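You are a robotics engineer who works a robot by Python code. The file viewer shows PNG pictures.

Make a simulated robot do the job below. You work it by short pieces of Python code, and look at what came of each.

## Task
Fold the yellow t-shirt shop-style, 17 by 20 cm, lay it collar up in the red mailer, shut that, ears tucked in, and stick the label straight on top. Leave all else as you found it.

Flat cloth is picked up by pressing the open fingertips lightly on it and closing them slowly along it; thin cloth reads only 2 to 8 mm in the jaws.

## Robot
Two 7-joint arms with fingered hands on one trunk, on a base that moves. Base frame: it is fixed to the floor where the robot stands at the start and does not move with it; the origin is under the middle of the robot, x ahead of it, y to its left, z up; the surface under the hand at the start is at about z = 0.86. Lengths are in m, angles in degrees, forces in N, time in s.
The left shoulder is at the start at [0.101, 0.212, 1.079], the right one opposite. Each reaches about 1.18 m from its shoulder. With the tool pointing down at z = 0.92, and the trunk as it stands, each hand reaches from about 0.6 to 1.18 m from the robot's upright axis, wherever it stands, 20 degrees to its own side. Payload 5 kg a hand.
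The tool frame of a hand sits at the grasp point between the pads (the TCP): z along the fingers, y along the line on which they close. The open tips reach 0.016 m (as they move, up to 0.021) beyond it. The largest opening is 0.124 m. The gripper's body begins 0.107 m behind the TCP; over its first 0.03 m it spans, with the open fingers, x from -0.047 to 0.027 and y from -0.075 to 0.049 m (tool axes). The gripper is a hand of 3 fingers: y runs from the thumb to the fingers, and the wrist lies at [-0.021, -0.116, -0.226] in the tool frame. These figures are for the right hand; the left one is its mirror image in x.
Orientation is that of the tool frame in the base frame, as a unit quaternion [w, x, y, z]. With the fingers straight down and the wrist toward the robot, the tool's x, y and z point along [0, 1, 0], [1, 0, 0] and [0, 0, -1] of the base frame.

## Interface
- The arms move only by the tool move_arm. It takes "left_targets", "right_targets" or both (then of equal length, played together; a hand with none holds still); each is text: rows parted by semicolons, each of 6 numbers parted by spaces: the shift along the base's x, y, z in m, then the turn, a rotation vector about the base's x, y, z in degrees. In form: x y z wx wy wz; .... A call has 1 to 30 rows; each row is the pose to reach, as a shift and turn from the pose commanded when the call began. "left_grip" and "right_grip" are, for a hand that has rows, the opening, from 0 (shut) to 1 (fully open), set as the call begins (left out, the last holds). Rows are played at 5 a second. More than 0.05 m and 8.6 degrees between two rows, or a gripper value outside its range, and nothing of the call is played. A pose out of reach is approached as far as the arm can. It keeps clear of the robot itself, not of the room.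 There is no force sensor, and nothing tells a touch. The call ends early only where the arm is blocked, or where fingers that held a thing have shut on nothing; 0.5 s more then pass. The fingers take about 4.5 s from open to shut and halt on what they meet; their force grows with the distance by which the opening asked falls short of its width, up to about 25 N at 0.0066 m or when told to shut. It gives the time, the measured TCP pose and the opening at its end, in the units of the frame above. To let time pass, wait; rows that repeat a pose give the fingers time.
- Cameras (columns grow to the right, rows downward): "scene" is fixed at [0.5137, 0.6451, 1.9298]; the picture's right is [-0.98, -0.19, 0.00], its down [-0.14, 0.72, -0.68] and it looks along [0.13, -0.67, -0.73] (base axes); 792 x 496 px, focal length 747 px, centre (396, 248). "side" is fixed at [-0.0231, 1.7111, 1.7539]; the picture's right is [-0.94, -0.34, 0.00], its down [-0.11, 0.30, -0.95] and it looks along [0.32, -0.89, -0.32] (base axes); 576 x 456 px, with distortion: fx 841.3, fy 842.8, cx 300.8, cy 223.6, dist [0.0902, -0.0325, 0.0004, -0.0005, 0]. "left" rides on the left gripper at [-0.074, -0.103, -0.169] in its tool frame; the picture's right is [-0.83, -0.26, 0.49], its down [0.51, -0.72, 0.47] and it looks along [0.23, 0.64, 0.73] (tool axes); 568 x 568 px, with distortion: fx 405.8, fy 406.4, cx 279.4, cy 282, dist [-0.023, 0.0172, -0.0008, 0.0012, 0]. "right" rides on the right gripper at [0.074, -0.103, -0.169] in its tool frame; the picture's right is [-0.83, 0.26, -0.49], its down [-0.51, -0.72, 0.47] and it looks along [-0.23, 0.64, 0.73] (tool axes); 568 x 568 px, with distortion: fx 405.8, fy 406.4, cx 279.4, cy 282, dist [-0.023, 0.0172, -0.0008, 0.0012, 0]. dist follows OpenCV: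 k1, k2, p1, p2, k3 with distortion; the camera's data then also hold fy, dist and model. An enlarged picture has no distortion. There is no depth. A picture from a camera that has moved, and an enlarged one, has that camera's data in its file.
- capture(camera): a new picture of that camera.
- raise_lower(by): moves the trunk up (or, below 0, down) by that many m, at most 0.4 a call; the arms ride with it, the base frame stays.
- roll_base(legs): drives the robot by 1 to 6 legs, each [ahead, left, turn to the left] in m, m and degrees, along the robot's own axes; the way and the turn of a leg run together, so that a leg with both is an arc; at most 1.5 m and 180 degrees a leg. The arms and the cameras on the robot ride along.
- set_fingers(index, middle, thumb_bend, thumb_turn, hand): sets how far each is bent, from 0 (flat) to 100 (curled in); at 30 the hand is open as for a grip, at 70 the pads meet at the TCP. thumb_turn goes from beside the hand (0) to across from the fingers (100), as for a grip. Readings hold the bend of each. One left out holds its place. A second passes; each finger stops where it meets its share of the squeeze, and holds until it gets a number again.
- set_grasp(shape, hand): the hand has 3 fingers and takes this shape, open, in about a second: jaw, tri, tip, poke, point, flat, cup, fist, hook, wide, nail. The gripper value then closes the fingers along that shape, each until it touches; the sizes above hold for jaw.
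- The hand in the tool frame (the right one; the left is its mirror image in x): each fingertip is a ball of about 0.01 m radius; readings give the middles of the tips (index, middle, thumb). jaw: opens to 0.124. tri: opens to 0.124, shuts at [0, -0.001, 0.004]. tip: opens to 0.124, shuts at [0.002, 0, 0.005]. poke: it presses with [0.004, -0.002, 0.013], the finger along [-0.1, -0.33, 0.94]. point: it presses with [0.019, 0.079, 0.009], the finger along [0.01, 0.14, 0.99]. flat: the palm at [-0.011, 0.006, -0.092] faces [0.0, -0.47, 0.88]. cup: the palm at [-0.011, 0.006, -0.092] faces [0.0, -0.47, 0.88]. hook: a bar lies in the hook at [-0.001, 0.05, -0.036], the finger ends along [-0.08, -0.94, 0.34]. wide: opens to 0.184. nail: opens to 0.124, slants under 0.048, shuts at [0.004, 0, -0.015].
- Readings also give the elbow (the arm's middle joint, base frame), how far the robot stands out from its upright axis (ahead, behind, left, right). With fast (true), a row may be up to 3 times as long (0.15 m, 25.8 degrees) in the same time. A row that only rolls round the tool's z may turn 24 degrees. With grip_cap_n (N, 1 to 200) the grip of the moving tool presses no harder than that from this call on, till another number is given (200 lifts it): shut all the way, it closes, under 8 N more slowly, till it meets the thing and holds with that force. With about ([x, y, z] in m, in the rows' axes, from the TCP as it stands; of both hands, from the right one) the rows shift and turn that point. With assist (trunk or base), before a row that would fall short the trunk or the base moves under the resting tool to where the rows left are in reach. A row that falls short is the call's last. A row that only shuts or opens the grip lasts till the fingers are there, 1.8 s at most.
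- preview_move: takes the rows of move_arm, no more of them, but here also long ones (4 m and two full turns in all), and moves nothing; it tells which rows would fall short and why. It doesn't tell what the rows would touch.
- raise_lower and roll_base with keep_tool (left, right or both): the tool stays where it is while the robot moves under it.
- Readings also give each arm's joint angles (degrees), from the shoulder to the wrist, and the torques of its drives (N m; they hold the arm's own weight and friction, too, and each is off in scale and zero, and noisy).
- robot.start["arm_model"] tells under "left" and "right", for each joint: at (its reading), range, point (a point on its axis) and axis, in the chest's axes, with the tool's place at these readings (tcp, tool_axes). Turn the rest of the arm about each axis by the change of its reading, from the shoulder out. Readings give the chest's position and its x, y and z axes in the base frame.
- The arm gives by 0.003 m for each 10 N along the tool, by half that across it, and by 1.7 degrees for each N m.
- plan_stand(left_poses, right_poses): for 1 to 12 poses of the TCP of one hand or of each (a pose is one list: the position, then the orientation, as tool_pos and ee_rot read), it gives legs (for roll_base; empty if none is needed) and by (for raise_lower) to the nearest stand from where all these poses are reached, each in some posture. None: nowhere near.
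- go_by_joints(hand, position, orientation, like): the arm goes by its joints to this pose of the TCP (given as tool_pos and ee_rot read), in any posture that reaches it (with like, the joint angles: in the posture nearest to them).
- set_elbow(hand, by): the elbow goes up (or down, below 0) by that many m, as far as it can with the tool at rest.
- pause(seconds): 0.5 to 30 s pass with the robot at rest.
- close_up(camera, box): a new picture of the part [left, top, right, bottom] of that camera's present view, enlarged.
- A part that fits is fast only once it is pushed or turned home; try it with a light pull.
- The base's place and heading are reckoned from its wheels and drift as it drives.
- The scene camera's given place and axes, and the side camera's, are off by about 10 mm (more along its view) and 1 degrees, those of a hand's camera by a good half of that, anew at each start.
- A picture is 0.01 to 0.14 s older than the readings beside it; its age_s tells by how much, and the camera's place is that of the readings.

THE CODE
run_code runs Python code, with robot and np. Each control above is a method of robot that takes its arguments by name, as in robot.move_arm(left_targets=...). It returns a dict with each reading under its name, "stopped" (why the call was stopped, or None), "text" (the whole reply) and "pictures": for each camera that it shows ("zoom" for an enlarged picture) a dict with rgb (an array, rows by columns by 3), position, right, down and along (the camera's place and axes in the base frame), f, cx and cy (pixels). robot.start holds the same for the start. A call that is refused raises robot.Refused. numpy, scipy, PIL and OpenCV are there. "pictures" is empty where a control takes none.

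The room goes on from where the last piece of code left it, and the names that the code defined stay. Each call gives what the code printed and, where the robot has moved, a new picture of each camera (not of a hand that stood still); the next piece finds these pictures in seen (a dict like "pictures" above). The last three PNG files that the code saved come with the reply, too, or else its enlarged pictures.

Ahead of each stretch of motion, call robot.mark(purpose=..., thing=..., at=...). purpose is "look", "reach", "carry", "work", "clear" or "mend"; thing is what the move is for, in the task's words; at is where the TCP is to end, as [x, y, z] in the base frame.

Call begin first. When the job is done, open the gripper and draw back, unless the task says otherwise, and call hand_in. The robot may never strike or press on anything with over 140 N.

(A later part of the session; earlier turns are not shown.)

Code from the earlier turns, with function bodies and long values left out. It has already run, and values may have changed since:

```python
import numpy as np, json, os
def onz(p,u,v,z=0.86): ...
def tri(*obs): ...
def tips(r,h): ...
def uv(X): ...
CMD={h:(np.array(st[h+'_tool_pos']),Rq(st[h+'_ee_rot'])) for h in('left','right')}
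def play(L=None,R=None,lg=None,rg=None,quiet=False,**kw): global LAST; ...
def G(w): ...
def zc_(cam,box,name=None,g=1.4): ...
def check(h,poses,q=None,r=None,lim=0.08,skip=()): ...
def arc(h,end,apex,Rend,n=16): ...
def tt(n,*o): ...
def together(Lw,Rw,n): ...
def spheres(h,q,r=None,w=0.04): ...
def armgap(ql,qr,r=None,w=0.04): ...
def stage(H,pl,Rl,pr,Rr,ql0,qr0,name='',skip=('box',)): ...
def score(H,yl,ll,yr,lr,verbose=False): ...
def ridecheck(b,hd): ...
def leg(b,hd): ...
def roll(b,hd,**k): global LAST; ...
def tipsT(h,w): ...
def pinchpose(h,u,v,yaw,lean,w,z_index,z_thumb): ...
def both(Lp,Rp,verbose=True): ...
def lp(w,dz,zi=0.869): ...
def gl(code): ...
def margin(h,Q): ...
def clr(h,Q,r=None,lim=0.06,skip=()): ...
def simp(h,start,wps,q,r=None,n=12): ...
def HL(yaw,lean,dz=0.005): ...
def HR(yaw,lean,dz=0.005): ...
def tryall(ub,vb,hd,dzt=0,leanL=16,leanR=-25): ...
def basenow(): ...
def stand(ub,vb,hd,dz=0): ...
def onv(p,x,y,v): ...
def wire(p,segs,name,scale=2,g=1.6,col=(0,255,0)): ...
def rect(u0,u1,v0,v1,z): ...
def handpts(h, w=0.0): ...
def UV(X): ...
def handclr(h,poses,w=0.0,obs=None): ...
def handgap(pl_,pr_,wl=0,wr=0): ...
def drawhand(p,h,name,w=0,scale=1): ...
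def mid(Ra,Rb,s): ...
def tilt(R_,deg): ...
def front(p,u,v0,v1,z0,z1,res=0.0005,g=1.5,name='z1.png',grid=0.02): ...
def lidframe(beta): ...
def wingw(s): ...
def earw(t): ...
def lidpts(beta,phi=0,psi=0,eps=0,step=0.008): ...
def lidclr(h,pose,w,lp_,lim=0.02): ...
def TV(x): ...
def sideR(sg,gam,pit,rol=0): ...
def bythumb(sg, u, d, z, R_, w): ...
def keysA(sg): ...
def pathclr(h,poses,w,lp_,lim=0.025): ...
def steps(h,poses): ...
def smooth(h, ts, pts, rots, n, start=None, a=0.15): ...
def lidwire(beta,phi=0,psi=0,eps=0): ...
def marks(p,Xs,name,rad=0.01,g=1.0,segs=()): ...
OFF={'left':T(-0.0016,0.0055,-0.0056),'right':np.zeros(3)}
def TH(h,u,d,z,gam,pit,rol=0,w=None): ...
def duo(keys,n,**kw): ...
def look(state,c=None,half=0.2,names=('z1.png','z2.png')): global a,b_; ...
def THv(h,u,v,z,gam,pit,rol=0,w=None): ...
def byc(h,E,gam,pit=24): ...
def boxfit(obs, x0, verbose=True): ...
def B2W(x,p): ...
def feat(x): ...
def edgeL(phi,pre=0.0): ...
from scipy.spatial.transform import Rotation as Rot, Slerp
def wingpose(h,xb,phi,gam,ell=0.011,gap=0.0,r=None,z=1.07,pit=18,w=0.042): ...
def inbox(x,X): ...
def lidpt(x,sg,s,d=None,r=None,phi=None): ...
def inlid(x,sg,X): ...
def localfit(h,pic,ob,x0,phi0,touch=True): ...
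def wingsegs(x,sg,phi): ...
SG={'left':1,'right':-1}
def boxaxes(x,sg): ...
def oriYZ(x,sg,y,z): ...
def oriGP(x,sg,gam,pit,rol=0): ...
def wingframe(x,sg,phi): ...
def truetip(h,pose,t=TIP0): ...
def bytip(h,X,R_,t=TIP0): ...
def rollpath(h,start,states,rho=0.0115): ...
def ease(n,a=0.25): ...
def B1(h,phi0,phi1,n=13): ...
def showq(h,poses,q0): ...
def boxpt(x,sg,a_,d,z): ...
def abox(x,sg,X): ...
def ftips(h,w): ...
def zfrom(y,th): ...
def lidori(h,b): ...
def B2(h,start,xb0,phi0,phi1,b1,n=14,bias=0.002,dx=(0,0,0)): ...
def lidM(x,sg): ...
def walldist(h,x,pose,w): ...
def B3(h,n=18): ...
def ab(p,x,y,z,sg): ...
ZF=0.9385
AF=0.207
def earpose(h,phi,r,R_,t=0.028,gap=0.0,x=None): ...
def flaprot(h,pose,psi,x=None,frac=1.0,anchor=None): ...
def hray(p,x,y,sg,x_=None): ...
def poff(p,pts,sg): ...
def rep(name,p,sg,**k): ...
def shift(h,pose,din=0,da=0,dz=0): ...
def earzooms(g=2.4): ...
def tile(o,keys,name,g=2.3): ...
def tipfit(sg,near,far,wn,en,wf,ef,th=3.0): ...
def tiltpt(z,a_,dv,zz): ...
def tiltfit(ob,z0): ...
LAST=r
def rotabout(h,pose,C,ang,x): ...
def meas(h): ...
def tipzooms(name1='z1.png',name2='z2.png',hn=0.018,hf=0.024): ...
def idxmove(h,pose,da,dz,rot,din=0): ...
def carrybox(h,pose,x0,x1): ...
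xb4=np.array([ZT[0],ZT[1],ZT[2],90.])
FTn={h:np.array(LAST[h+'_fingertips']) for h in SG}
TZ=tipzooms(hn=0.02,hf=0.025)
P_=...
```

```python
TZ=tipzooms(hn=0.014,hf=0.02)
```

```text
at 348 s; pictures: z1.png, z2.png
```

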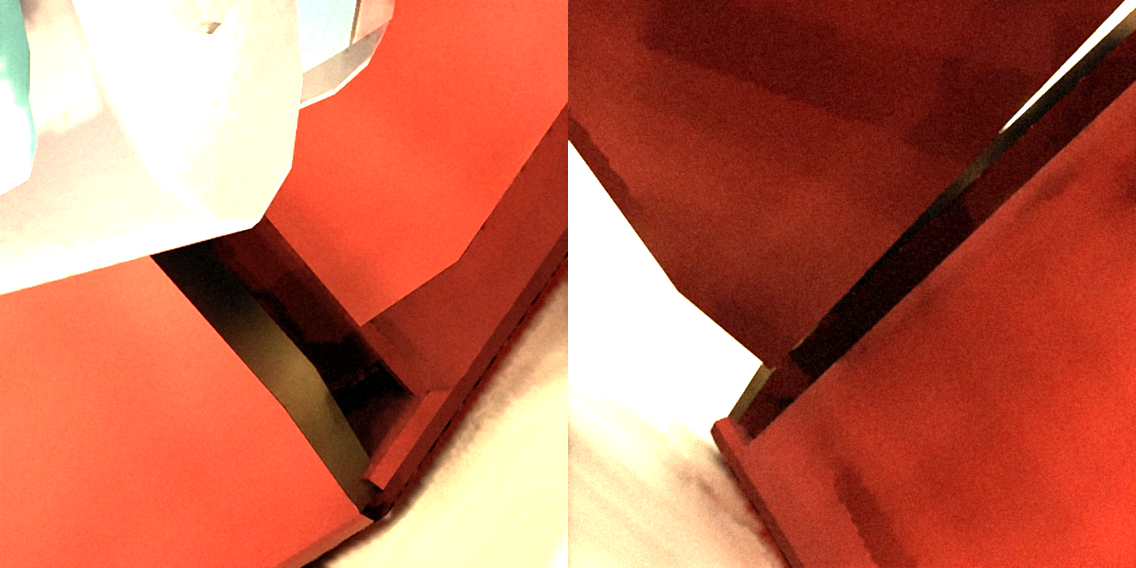

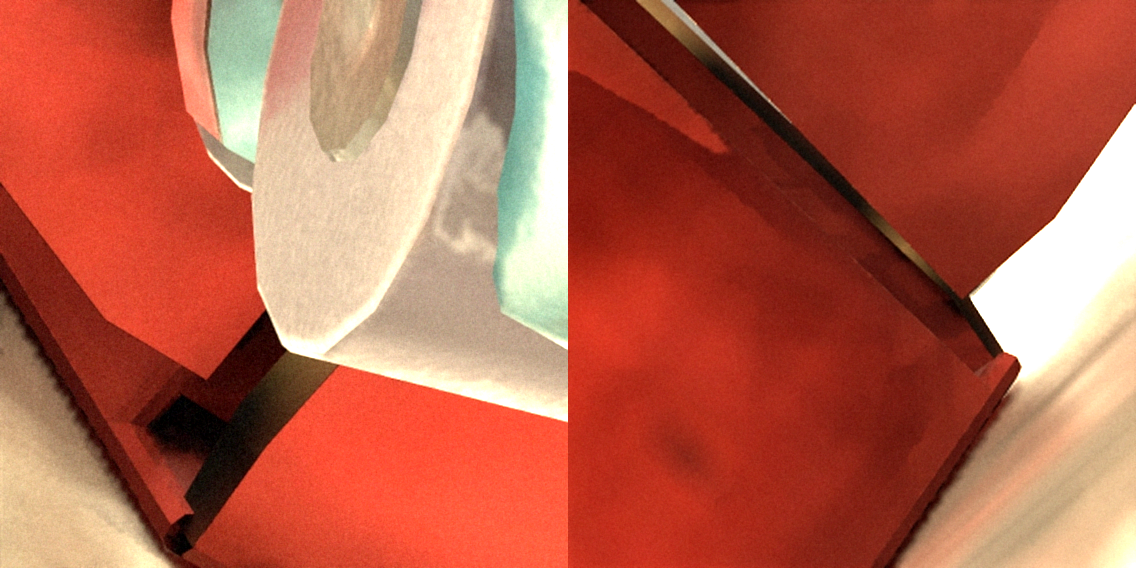

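```python
rl=tipfit(1,TZ['leftnear'],TZ['leftfar'],[(150,256),(285,411)],(360,326),[(1136-568,7),(762-568,364)],(772-568,371),th=2.8)
rr=tipfit(-1,TZ['rightnear'],TZ['rightfar'],[(337,366),(255,463)],(206,380),[(661-568,0),(969-568,297)],(963-568,301),th=2.8)
```

```text
tip da 2.5 dd -6.2 wall [1.5 2. ] z 0.865
tip da 2.4 dd -5.0 wall [1.1 5.9] z 0.867
at 348 s; pictures: none, as the robot has not moved
```

```python
P_={h:[shift(h,flaprot(h,shift(h,CMD[h],(0.0005 if h=='right' else 0.0001)*min(1,f*3)),4.8*f),dz=-(0.0014 if h=='left' else 0.0022)*f,da=-0.0010*f) for f in [0.2,0.55,0.85,1]] for h in SG}
play(P_['left'],P_['right'])
for h in SG: print(h,LAST[h+'_fingertips'],LAST[h+'_shape'],[np.round(abox(xb4,SG[h],X),4) for X in tips(LAST,h)-OFF[h]])
```

```text
left t=348.8 [ 0.5779 -0.2183  0.9152] err mm [-2.1  1.8  4.7] deg [-0.4  0.5  0. ] w 0.0422 elbow uv [0.17 0.49 0.79] q [64.7, 46.0, -24.8, 111.4, 123.7, -35.4, -77.9]
right t=348.8 [ 0.4672 -0.4323  0.9164] err mm [-1.5 -0.1  1.1] deg [ 0.   0.3 -0.2] w 0.0485 elbow uv [ 0.12 -0.65  0.82] q [59.1, 54.4, -22.0, 116.6, 125.9, -26.7, -78.3]
left [[-0.0077, 0.0306, 0.005], [0.0155, 0.0312, 0.0054], [-0.0002, -0.0322, 0.0041]] jaw [array([0.2325, 0.0938, 0.9407]), array([0.2129, 0.1035, 0.9484]), array([0.2268, 0.1345, 0.8926])]
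right [[0.0078, 0.0336, 0.0045], [-0.0149, 0.0332, 0.0045], [-0.0003, -0.0348, 0.003]] jaw [array([0.2309, 0.0905, 0.9386]), array([0.212 , 0.1009, 0.9457]), array([0.2252, 0.1358, 0.887 ])]
at 349 s; pictures: scene, right, left, side
```

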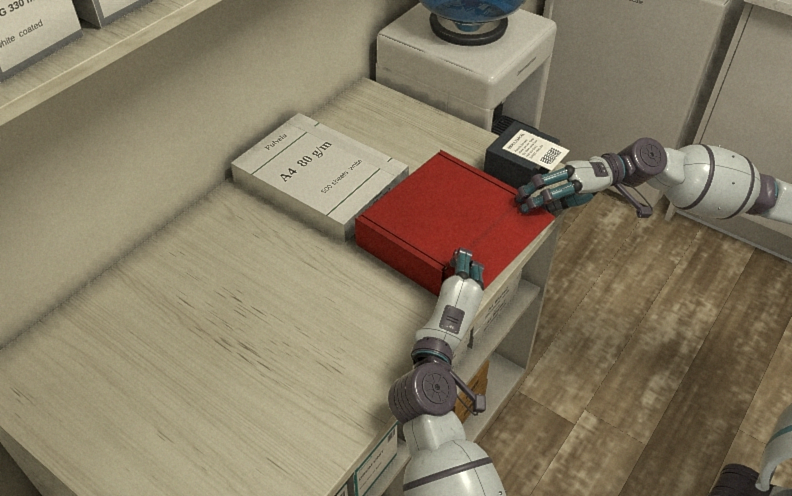

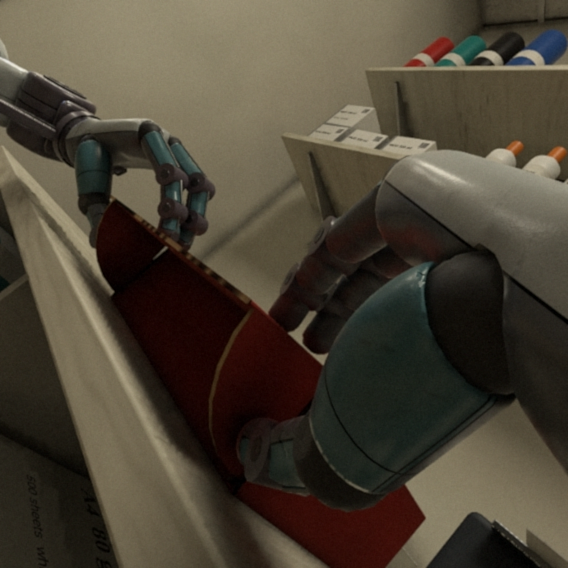

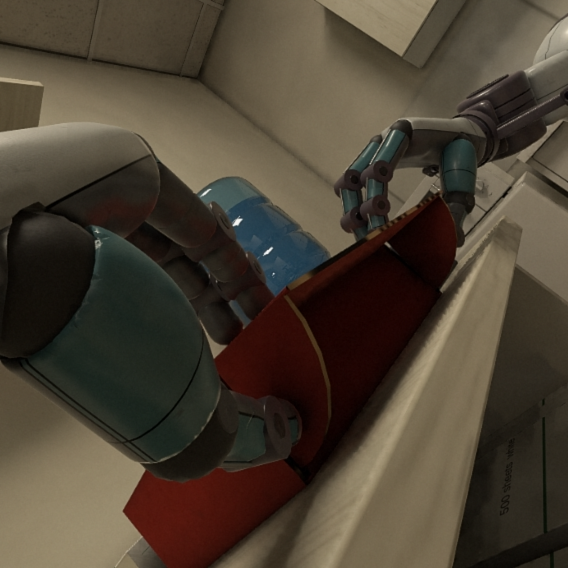

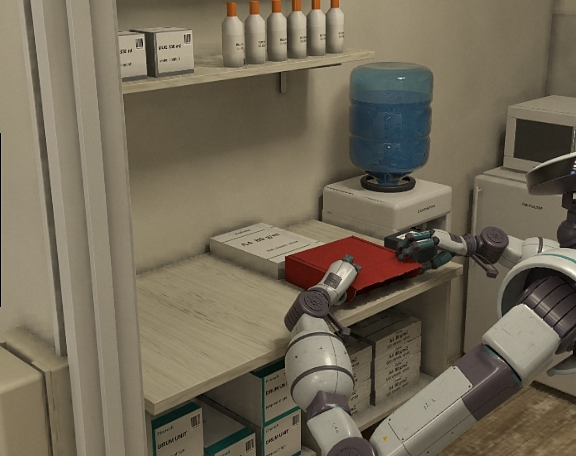

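```python
TZ=tipzooms(hn=0.014,hf=0.02)
b_=zc_('side',[275,210,440,335],'z3.png')
```

```text
at 349 s; pictures: z1.png, z2.png, z3.png
```

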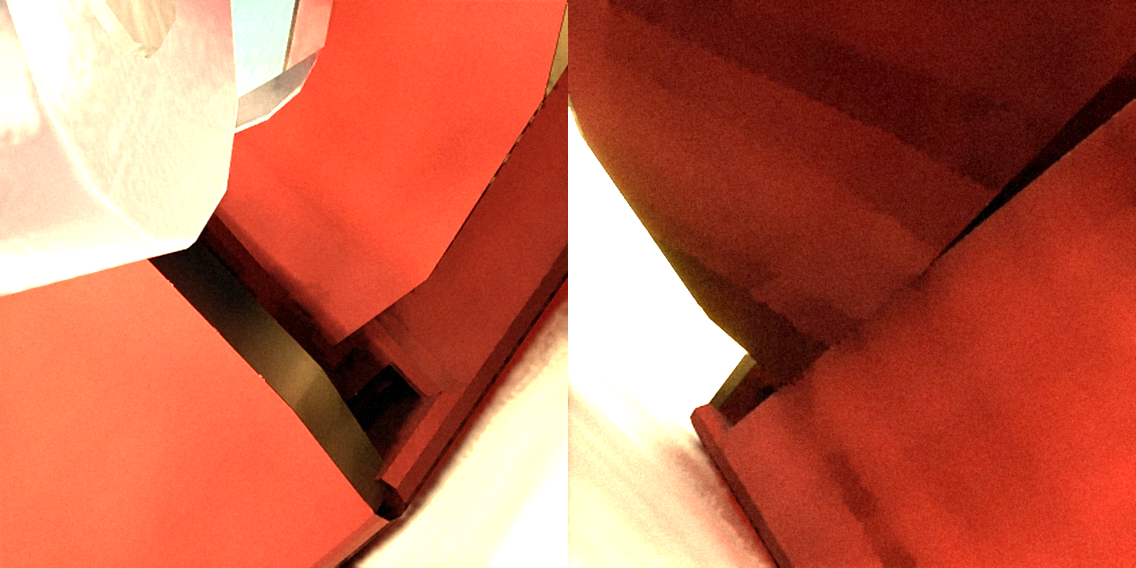

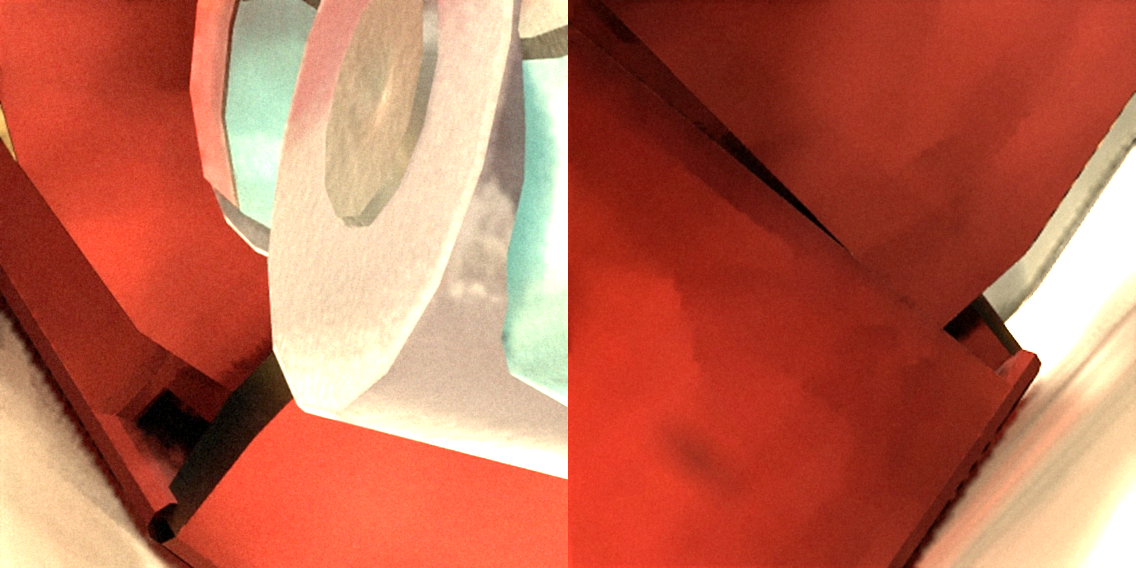

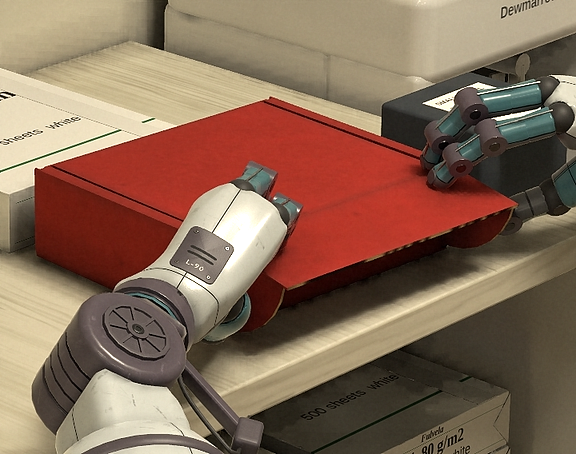

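```python
def idxroll(h,pose,ang,da=0,dz=0,rot=0):
    """turn the hand about the index tip so that the thumb swings outward by ang; rot turns it with the flap"""
    U,O,Z=boxaxes(xb4,SG[h]); O1=boxaxes(xb4,1)[1]; ti=FTn[h][0]
    Rr=Rot.from_rotvec(np.cross(-Z,O)*np.radians(ang))
    X=truetip(h,pose,ti)-U*da+Z*dz-O*0.009*np.radians(ang)
    return bytip(h,X,Rot.from_rotvec(-O1*np.radians(rot))*Rr*pose[1],ti)
P_={h:[idxroll(h,CMD[h],8*f,da=-0.0003*f,dz=-(0.0005 if h=='left' else 0.0013)*min(1,f*2)) for f in [0.2,0.6,1]] for h in SG}
for h in SG: print(h,[np.round(abox(xb4,SG[h],truetip(h,P_[h][-1],t)+meas(h)),4) for t in FTn[h]]); check(h,P_[h],skip=('lid','lid2','box'))
play(P_['left'],P_['right'])
for h in SG: print(h,LAST[h+'_fingertips'],LAST[h+'_shape'],[np.round(abox(xb4,SG[h],X),4) for X in tips(LAST,h)-OFF[h]])
```

```text
left [array([0.2322, 0.0918, 0.9399]), array([0.2127, 0.1008, 0.9492]), array([0.2268, 0.1403, 0.8988])]
left q [ 71.  50. -31. 112. 117. -36. -72.] err 0.000 margin 31 (J4) {'table': (0.033, 'thumb')}
right [array([0.2305, 0.09  , 0.9362]), array([0.2119, 0.0984, 0.9458]), array([0.2245, 0.1391, 0.8919])]
right q [ 67.  60. -30. 117. 119. -26. -71.] err 0.000 margin 26 (J4) {'table': (0.038, 'thumb'), 'disp': (0.054, 'thumb'), 'label': (0.043, 'thumb')}
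left t=350.0 [ 0.5786 -0.2172  0.9193] err mm [-2.2  1.9  5.5] deg [-0.7  0.6 -0. ] w 0.0416 elbow uv [0.18 0.51 0.83] q [70.6, 50.0, -30.0, 112.7, 117.2, -35.7, -71.5]
right t=350.0 [ 0.4662 -0.4326  0.9197] err mm [-2.1  1.   1.9] deg [ 0.2 -0.  -0.3] w 0.0475 elbow uv [ 0.14 -0.67  0.87] q [66.5, 59.7, -29.4, 117.9, 118.7, -26.0, -70.5]
left [[-0.0091, 0.0306, 0.0052], [0.0155, 0.0312, 0.0054], [-0.0002, -0.0322, 0.0041]] jaw [array([0.2335, 0.092 , 0.9407]), array([0.2128, 0.1013, 0.9503]), array([0.2266, 0.1394, 0.8991])]
right [[0.0083, 0.0338, 0.0056], [-0.0149, 0.0332, 0.0045], [0.0002, -0.0349, 0.0041]] jaw [array([0.2315, 0.0875, 0.9375]), array([0.2128, 0.0978, 0.9466]), array([0.2257, 0.1395, 0.8922])]
at 350 s; pictures: scene, right, left, side
```

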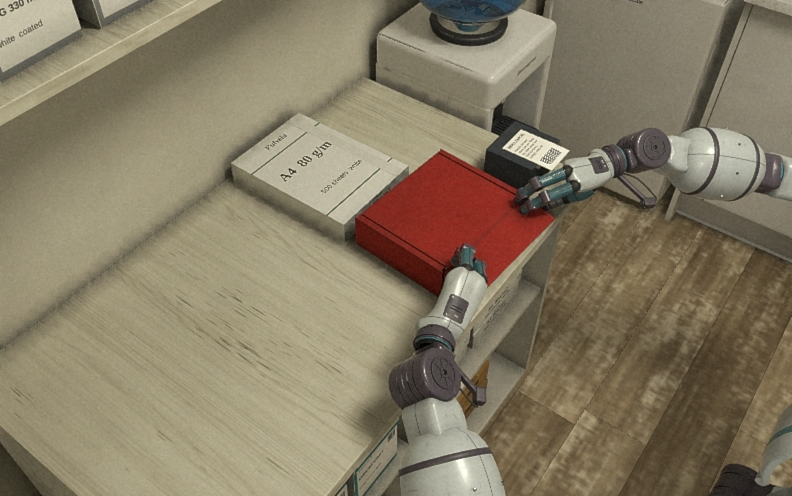

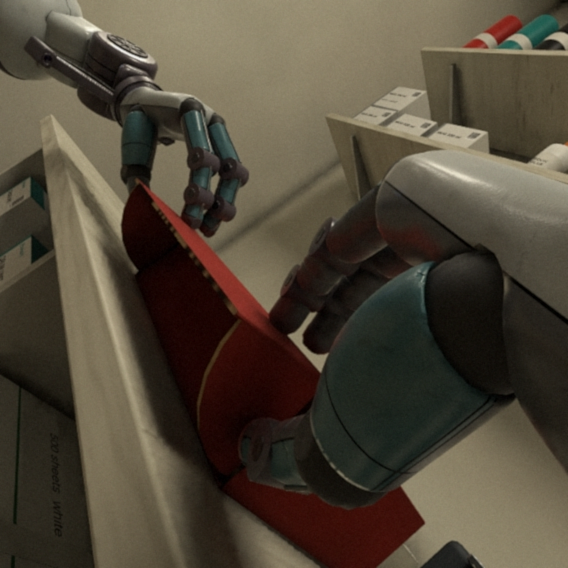

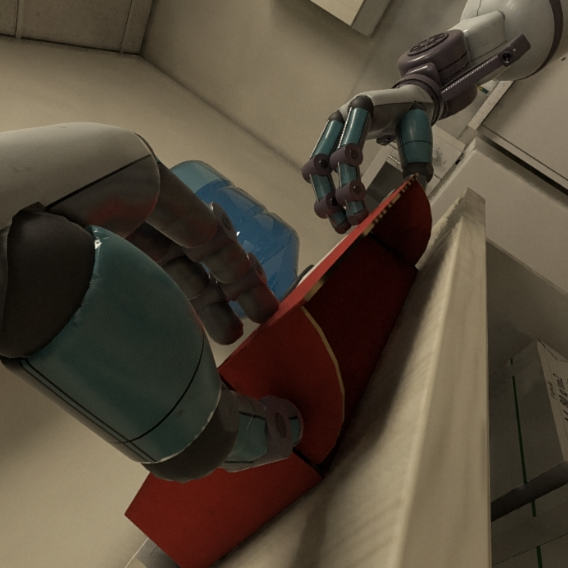

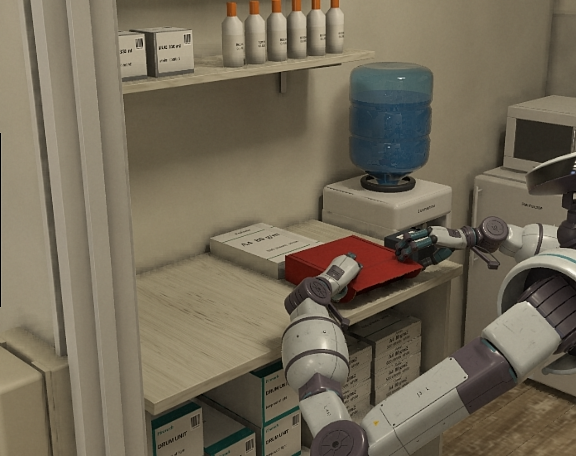

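```python
TZ=tipzooms(hn=0.014,hf=0.02)
b_=zc_('side',[275,210,440,335],'z3.png')
```

```text
at 350 s; pictures: z1.png, z2.png, z3.png
```

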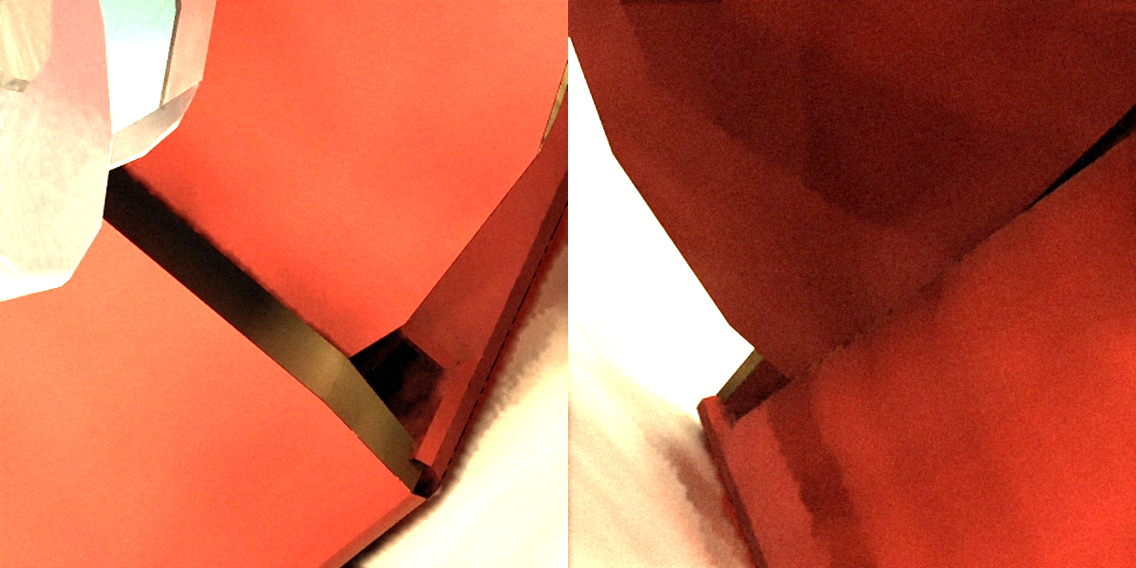

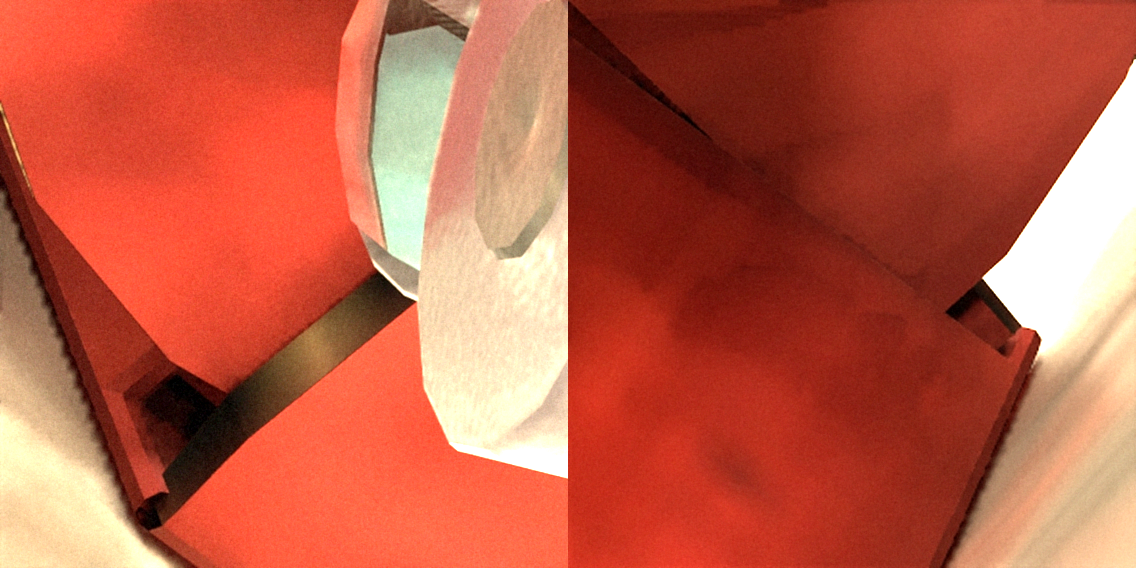

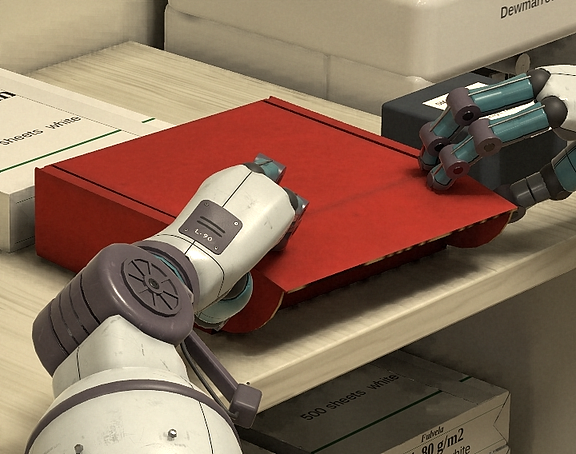

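```python
P_={h:[idxroll(h,CMD[h],3*f,da=-0.0010*f,dz=-(0.0030 if h=='left' else 0.0048)*f,rot=2*f) for f in [0.2,0.55,0.85,1]] for h in SG}
play(P_['left'],P_['right'])
for h in SG: print(h,LAST[h+'_fingertips'],LAST[h+'_joint torques'],[np.round(abox(xb4,SG[h],X),4) for X in tips(LAST,h)-OFF[h]])
```

```text
left t=351.4 [ 0.5796 -0.2178  0.9185] err mm [-2.7  1.8  6.1] deg [-0.7  0.6 -0. ] w 0.0426 elbow uv [0.18 0.52 0.84] q [72.2, 50.9, -31.7, 113.1, 115.5, -35.5, -72.2]
right t=351.4 [ 0.4664 -0.4341  0.9191] err mm [-3.1  0.6  4.4] deg [ 0.4 -0.   0. ] w 0.0472 elbow uv [ 0.14 -0.67  0.88] q [68.2, 60.5, -30.9, 118.2, 116.0, -26.4, -70.1]
left [[-0.0078, 0.0309, 0.0047], [0.0155, 0.0312, 0.0054], [-0.0002, -0.0322, 0.0041]] [24.34, 17.65, 10.09, 4.89, -0.38, 0.06, 0.29] [array([0.232 , 0.0917, 0.9393]), array([0.2125, 0.0999, 0.949 ]), array([0.2246, 0.1407, 0.8995])]
right [[0.0077, 0.0332, 0.0055], [-0.0149, 0.0332, 0.0045], [0.0002, -0.0349, 0.0041]] [21.73, 17.02, 13.33, 4.2, 0.22, 0.19, 0.09] [array([0.2309, 0.0886, 0.9351]), array([0.2129, 0.0977, 0.9455]), array([0.2238, 0.1421, 0.8928])]
at 351 s; pictures: scene, left, side
```

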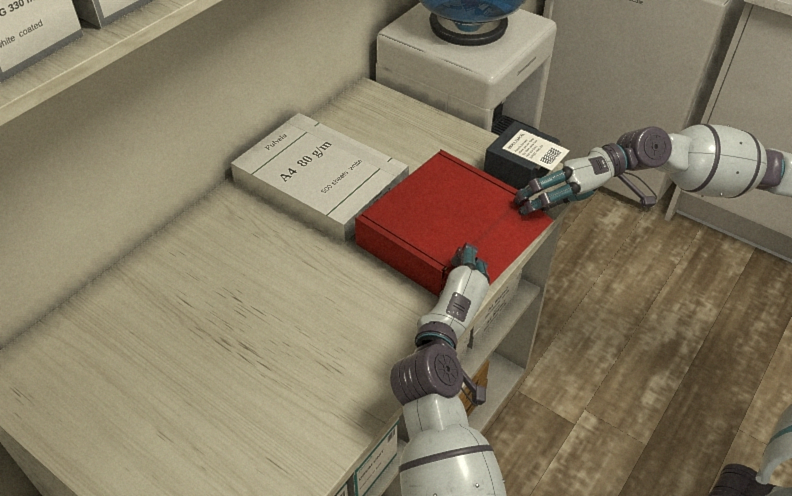

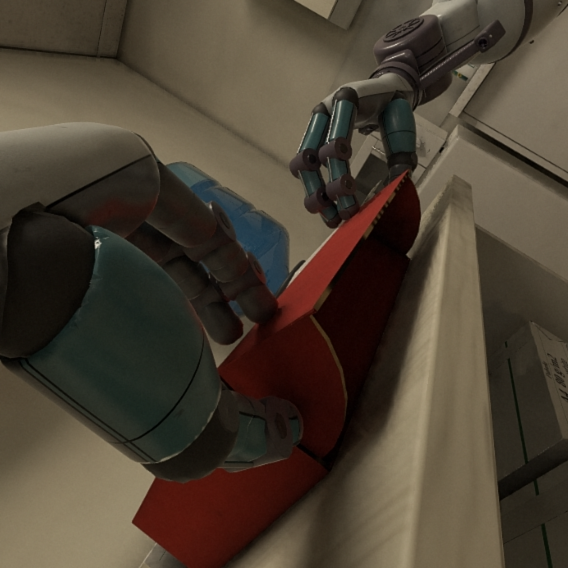

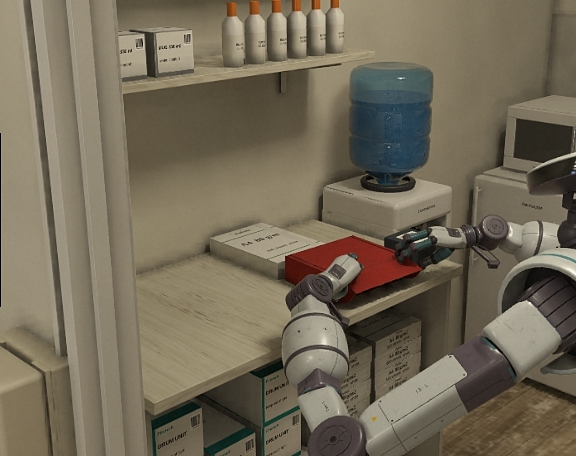

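```python
TZ=tipzooms(hn=0.02,hf=0.035)
b_=zc_('side',[275,210,440,335],'z3.png')
```

```text
at 351 s; pictures: z1.png, z2.png, z3.png
```

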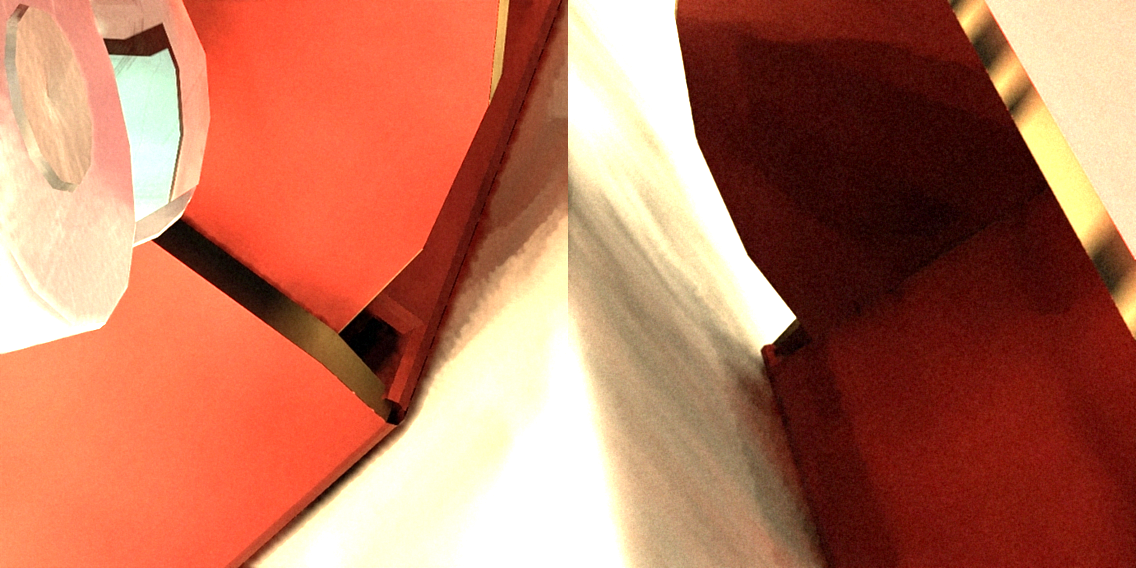

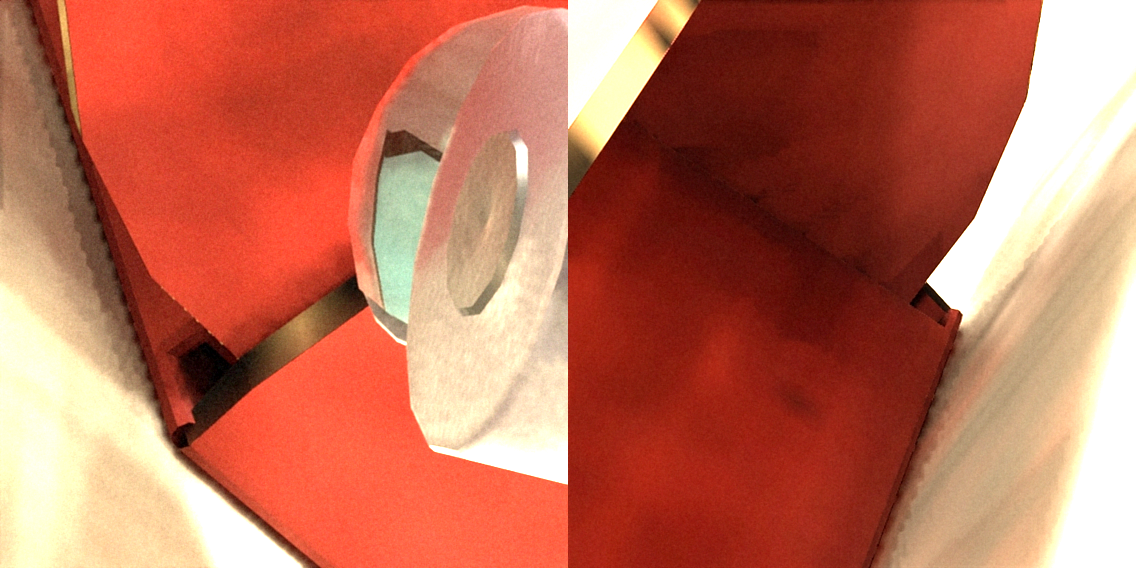

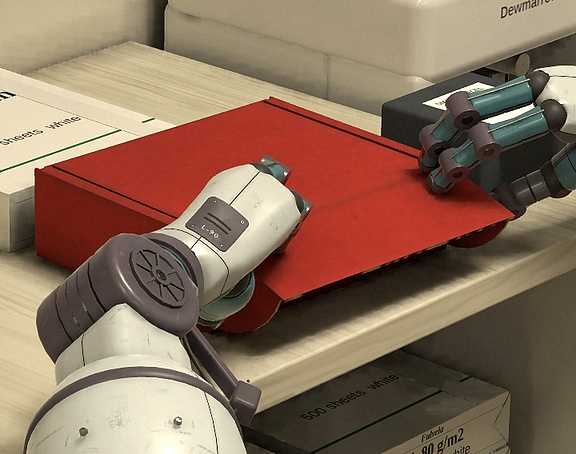

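```python
FTn={h:np.array(LAST[h+'_fingertips']) for h in SG}
P_={h:[idxroll(h,CMD[h],11*min(1,f*1.3),da=-0.0015*f*f,dz=-0.0095*f,rot=19*f) for f in [0.07,0.22,0.4,0.6,0.8,0.94,1]] for h in SG}
ok=True
for h in SG:
    print(h,[np.round(abox(xb4,SG[h],truetip(h,P_[h][-1],t)+meas(h)),4) for t in FTn[h]],[walldist(h,xb4,p,0.044)[0] for p in P_[h]],steps(h,P_[h])); check(h,P_[h],skip=('lid','lid2','box'))
```

```text
left [array([0.2306, 0.0897, 0.9293]), array([0.2158, 0.0957, 0.9463]), array([0.2141, 0.1459, 0.9045])] [0.0086, 0.0078, 0.0072, 0.007, 0.0068, 0.0062, 0.0059] (np.float64(0.001), np.float64(4.8))
left q [ 71.  52. -32. 117. 106. -32. -86.] err 0.000 margin 27 (J4) {'table': (0.041, 'thumb')}
right [array([0.2294, 0.0868, 0.9254]), array([0.2163, 0.0936, 0.9426]), array([0.2126, 0.1475, 0.8985])] [0.0074, 0.0065, 0.0058, 0.0055, 0.0054, 0.0047, 0.0044] (np.float64(0.001), np.float64(4.8))
right q [ 68.  62. -33. 122. 104. -22. -80.] err 0.000 margin 22 (J4) {'table': (0.043, 'thumb'), 'disp': (0.045, 'thumb'), 'label': (0.042, 'thumb')}
at 351 s; pictures: none, as the robot has not moved
```

```python
robot.mark(purpose='work',thing='mailer flap and ears',at=[float(v) for v in P_['left'][-1][0]])
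play(P_['left'],P_['right'])
for h in SG: print(h,LAST[h+'_fingertips'],LAST[h+'_joint torques'],[np.round(abox(xb4,SG[h],X),4) for X in tips(LAST,h)-OFF[h]])
a=zc_('scene',[345,125,585,315],'z1.png',g=1.6)
b_=zc_('side',[275,210,440,335],'z3.png')
```

```text
left t=353.4 [ 0.5856 -0.2208  0.9116] err mm [-0.7  0.3  1.1] deg [-0.3  0.4 -0.1] w 0.0406 elbow uv [0.17 0.52 0.83] q [70.0, 51.3, -31.4, 117.1, 105.6, -32.1, -85.6]
right t=353.4 [ 0.4721 -0.4373  0.9141] err mm [-1.   0.1  1. ] deg [ 0.2  0.2 -0.2] w 0.0462 elbow uv [ 0.13 -0.68  0.89] q [68.3, 62.2, -33.6, 122.0, 103.7, -21.1, -79.9]
left [[-0.0094, 0.0265, 0.0042], [0.0155, 0.0312, 0.0054], [-0.0002, -0.0322, 0.0041]] [29.69, 16.94, 14.88, 8.6, 0.77, 1.34, 0.23] [array([0.2286, 0.0929, 0.9214]), array([0.2133, 0.0955, 0.9415]), array([0.2116, 0.1454, 0.8993])]
right [[0.0091, 0.0299, 0.0049], [-0.0149, 0.0332, 0.0045], [0.0002, -0.0349, 0.0041]] [24.19, 18.12, 16.74, 5.48, 0.52, 1.77, 0.19] [array([0.2278, 0.0889, 0.9197]), array([0.214 , 0.0931, 0.9392]), array([0.2107, 0.1469, 0.895 ])]
at 354 s; pictures: scene, right, left, side, z1.png, z3.png
```

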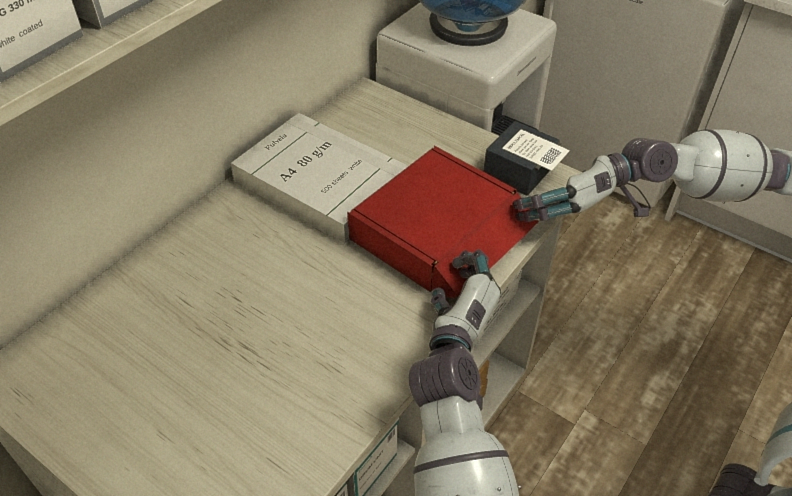

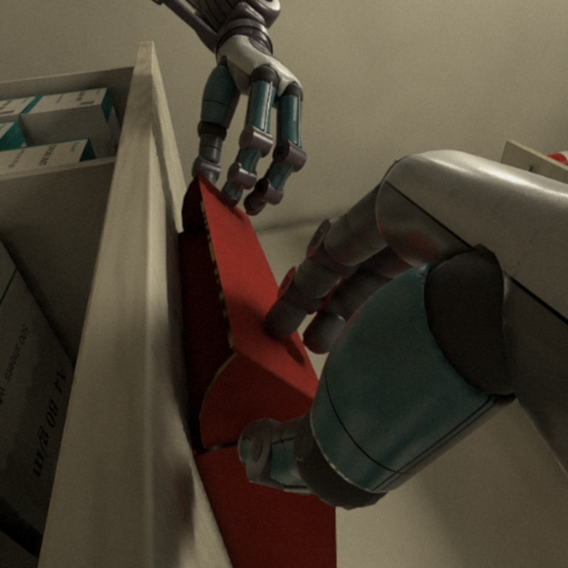

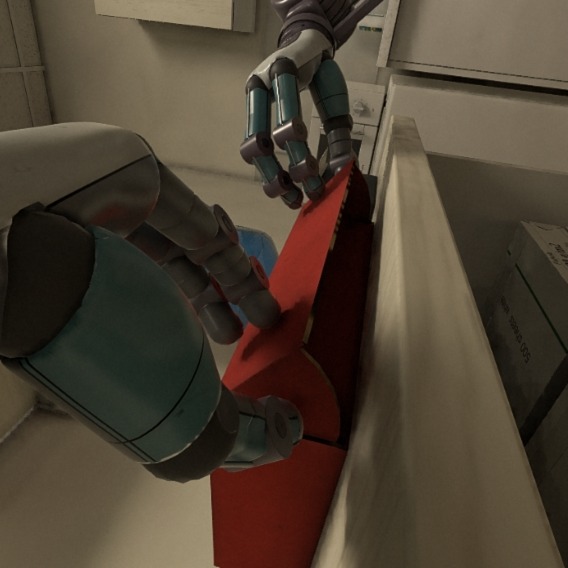

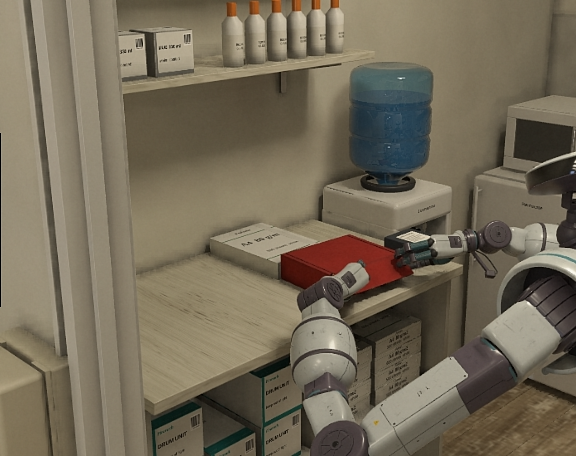

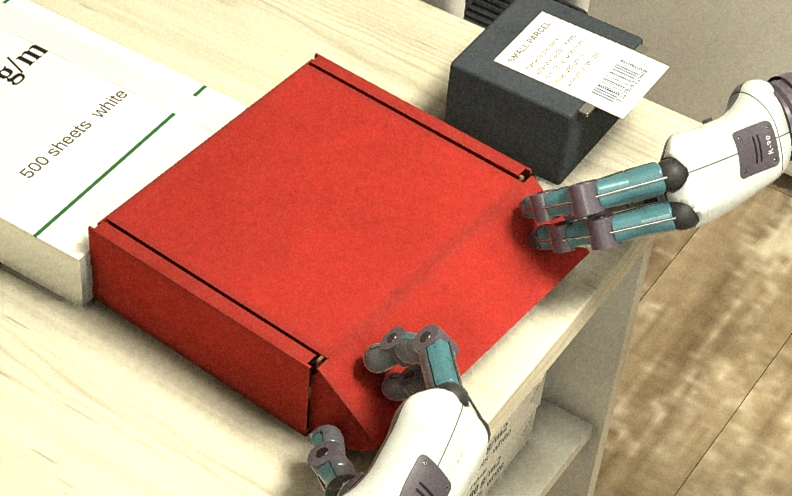

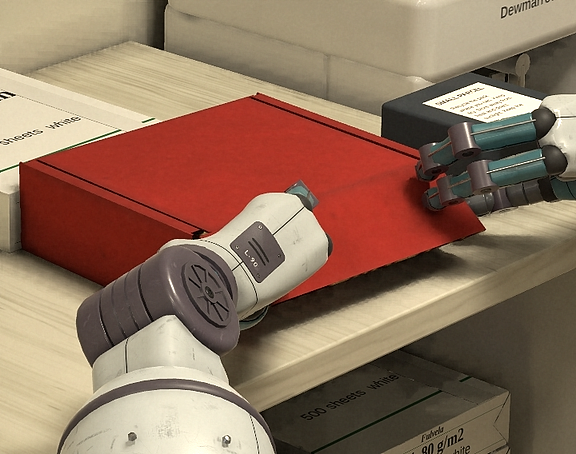

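```python
ob=[(a,(0.0,0.1305,0.937),89,228,1),(a,(0.0,0.1305,0.862),94,297,1),(a,(0.0,-0.1305,0.938),317,53,1),(a,(0.2035,0.1305,0.861),306,434,1),(a,(0.2035,0.1305,0.937),310,366,1),(a,(0.2035,-0.1305,0.938),532,172,1),
(b_,(0.0,0.1305,0.937),19,164,1),(b_,(0.0,0.1305,0.862),22,249,1),(b_,(0.0,-0.1305,0.938),257,92,1)]
ZT=tiltfit(ob,[0.855,-0.09,-3,0]); xb4=np.array([ZT[0],ZT[1],ZT[2],90.])
print('ream corner',np.round(uv(np.ravel(onz(a,83,304,0.861))),4),np.round(uv(np.ravel(onz(a,248,108,0.918))),4),'box back corners',np.round(uv(boxpt(xb4,1,-0.002,0.131,0.9)),4),np.round(uv(boxpt(xb4,-1,-0.002,0.131,0.9)),4))
X=tri((a,588,254),(b_,485,230))[0]; p=abox(xb4,-1,X); print('flap corner',np.round(p,4),'psi',np.degrees(np.arctan2(ZF-p[2],p[0]-AF)))
for h in SG:
    U,O,Z=boxaxes(xb4,SG[h]); M=np.c_[U,-O,Z]
    print(h,[np.round(abox(xb4,SG[h],X),4) for X in tips(LAST,h)-OFF[h]],'y',np.round(M.T@CMD[h][1].as_matrix()[:,1],2),'z',np.round(M.T@CMD[h][1].as_matrix()[:,2],2))
```

```text
[ 0.8582 -0.099  -4.7024  0.3013] [ 2.1 -0.2  1.4  1.9  0.4  0.8 -1.6  3.2 -1.5  0.  -3.1 -3.4  2.  -2.   0.  -0.2  0.8 -0.9]
ream corner [0.8744 0.0392 0.861 ] [ 0.8674 -0.1631  0.918 ] box back corners [0.871  0.0314 0.9   ] [ 0.8495 -0.2297  0.9   ]
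flap corner [0.2666 0.1275 0.8912] psi 38.425166414706155
left [array([0.2501, 0.0909, 0.9214]), array([0.2348, 0.0938, 0.9415]), array([0.2341, 0.1437, 0.8993])] y [-0.18  0.86  0.49] z [ 0.77  0.43 -0.47]
right [array([0.2456, 0.0908, 0.9197]), array([0.2317, 0.0947, 0.9392]), array([0.2273, 0.1485, 0.895 ])] y [-0.21  0.85  0.49] z [ 0.76  0.46 -0.47]
at 354 s; pictures: none, as the robot has not moved
```

```python
h='left'; Rl=oriYZ(xb4,1,(0.35,0.94,0),(0,0,-1)); sl=Slerp([0,1],Rot.concatenate([CMD[h][1],Rl]))
TC=np.array([0,0,0.0045]); X0=abox(xb4,1,truetip(h,CMD[h],TC)); print(X0)
ks=[(X0[0]+0.008,X0[1]+0.003,X0[2]+0.022,0.1),(X0[0]-0.005,X0[1]-0.008,0.972,0.38),(0.17,0.045,0.985,0.78),(0.118,0.0,0.970,1),(0.115,-0.003,0.9452,1)]
W=[bytip(h,boxpt(xb4,1,*k[:3]),sl(k[3]),TC) for k in ks]
Lp,_=together(W,[CMD['right']]*len(W),15)
print(steps(h,Lp)); check(h,Lp,skip=('lid','lid2','box'))
def boxclr(h,x,pose,w,psi):
    X,r=handpts(h,w); Wp=pose[0]-OFF[h]+pose[1].apply(X); P=np.array([abox(x,1,p) for p in Wp])
    d1=np.linalg.norm(np.maximum(0,np.maximum([0,-0.1306,0.86]-P,P-[0.207,0.1306,0.94])),axis=1)-r
    c,s=np.cos(np.radians(psi)),np.sin(np.radians(psi)); t=(P[:,0]-AF)*c-(P[:,2]-ZF)*s; n=(P[:,0]-AF)*s+(P[:,2]-ZF)*c; Q=np.c_[t,P[:,1],n]
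    d2=np.linalg.norm(np.maximum(0,np.maximum([0,-0.129,-0.03]-Q,Q-[0.073,0.129,0.0014])),axis=1)-r
    return round(float(d1.min()),3),int(d1.argmin()),round(float(d2.min()),3),int(d2.argmin())
print([boxclr(h,xb4,p,0.07,38) for p in Lp])
print(min(handgap(p,CMD['right'],0.07,0.047) for p in Lp))
```

```text
[0.2387 0.1163 0.914 ]
(np.float64(0.041), np.float64(9.7))
left q [116.  22. -60.  76.  89. -79. -25.] err 0.000 margin 25 (J4) {'table': (0.045, 'thumb')}
[(0.022, 12, 0.01, 0), (0.026, 12, 0.016, 0), (0.03, 12, 0.021, 24), (0.034, 12, 0.022, 24), (0.034, 24, 0.025, 24), (0.03, 24, 0.028, 24), (0.022, 24, 0.022, 24), (0.023, 24, 0.024, 24), (0.029, 24, 0.039, 24), (0.027, 24, 0.055, 24), (0.023, 24, 0.066, 24), (0.015, 0, 0.065, 24), (0.006, 0, 0.061, 24), (-0.002, 0, 0.057, 24), (-0.005, 0, 0.055, 24)]
0.105
at 354 s; pictures: none, as the robot has not moved
```

```python
Lp,_=together(W,[CMD['right']]*len(W),19); print(steps('left',Lp))
robot.mark(purpose='reach',thing='mailer lid, to hold it down',at=[float(v) for v in Lp[-1][0]])
play(Lp,None,lg=G(0.07))
for h in SG: print(h,LAST[h+'_fingertips'],LAST[h+'_joint torques'],[np.round(abox(xb4,SG[h],X),4) for X in tips(LAST,h)-OFF[h]])
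a=zc_('scene',[345,125,585,315],'z1.png',g=1.6)
b_=zc_('side',[275,210,440,335],'z3.png')
```

```text
(np.float64(0.033), np.float64(7.7))
left t=357.6 [ 0.637  -0.3889  0.9491] err mm [-0.5  0.2  5. ] deg [-0.2 -0.1  0.5] w 0.067 elbow uv [0.43 0.31 1.01] q [115.9, 22.0, -59.4, 76.1, 88.5, -79.0, -24.5]
left [[-0.0091, 0.0453, 0.0048], [0.0151, 0.0455, 0.0052], [0.0004, -0.0457, 0.0043]] [44.47, 0.9, 11.59, 6.0, 0.59, -0.05, 0.1] [array([ 0.1079, -0.0487,  0.9501]), array([ 0.0852, -0.0402,  0.9497]), array([0.1315, 0.0397, 0.9502])]
right [[0.0086, 0.0316, 0.0045], [-0.0149, 0.0332, 0.0045], [0.0002, -0.0349, 0.0041]] [24.42, 18.19, 17.05, 5.28, 0.45, 1.83, 0.15] [array([0.2463, 0.0895, 0.9211]), array([0.232 , 0.0946, 0.9392]), array([0.2276, 0.1484, 0.895 ])]
at 358 s; pictures: scene, left, side, z1.png, z3.png
```

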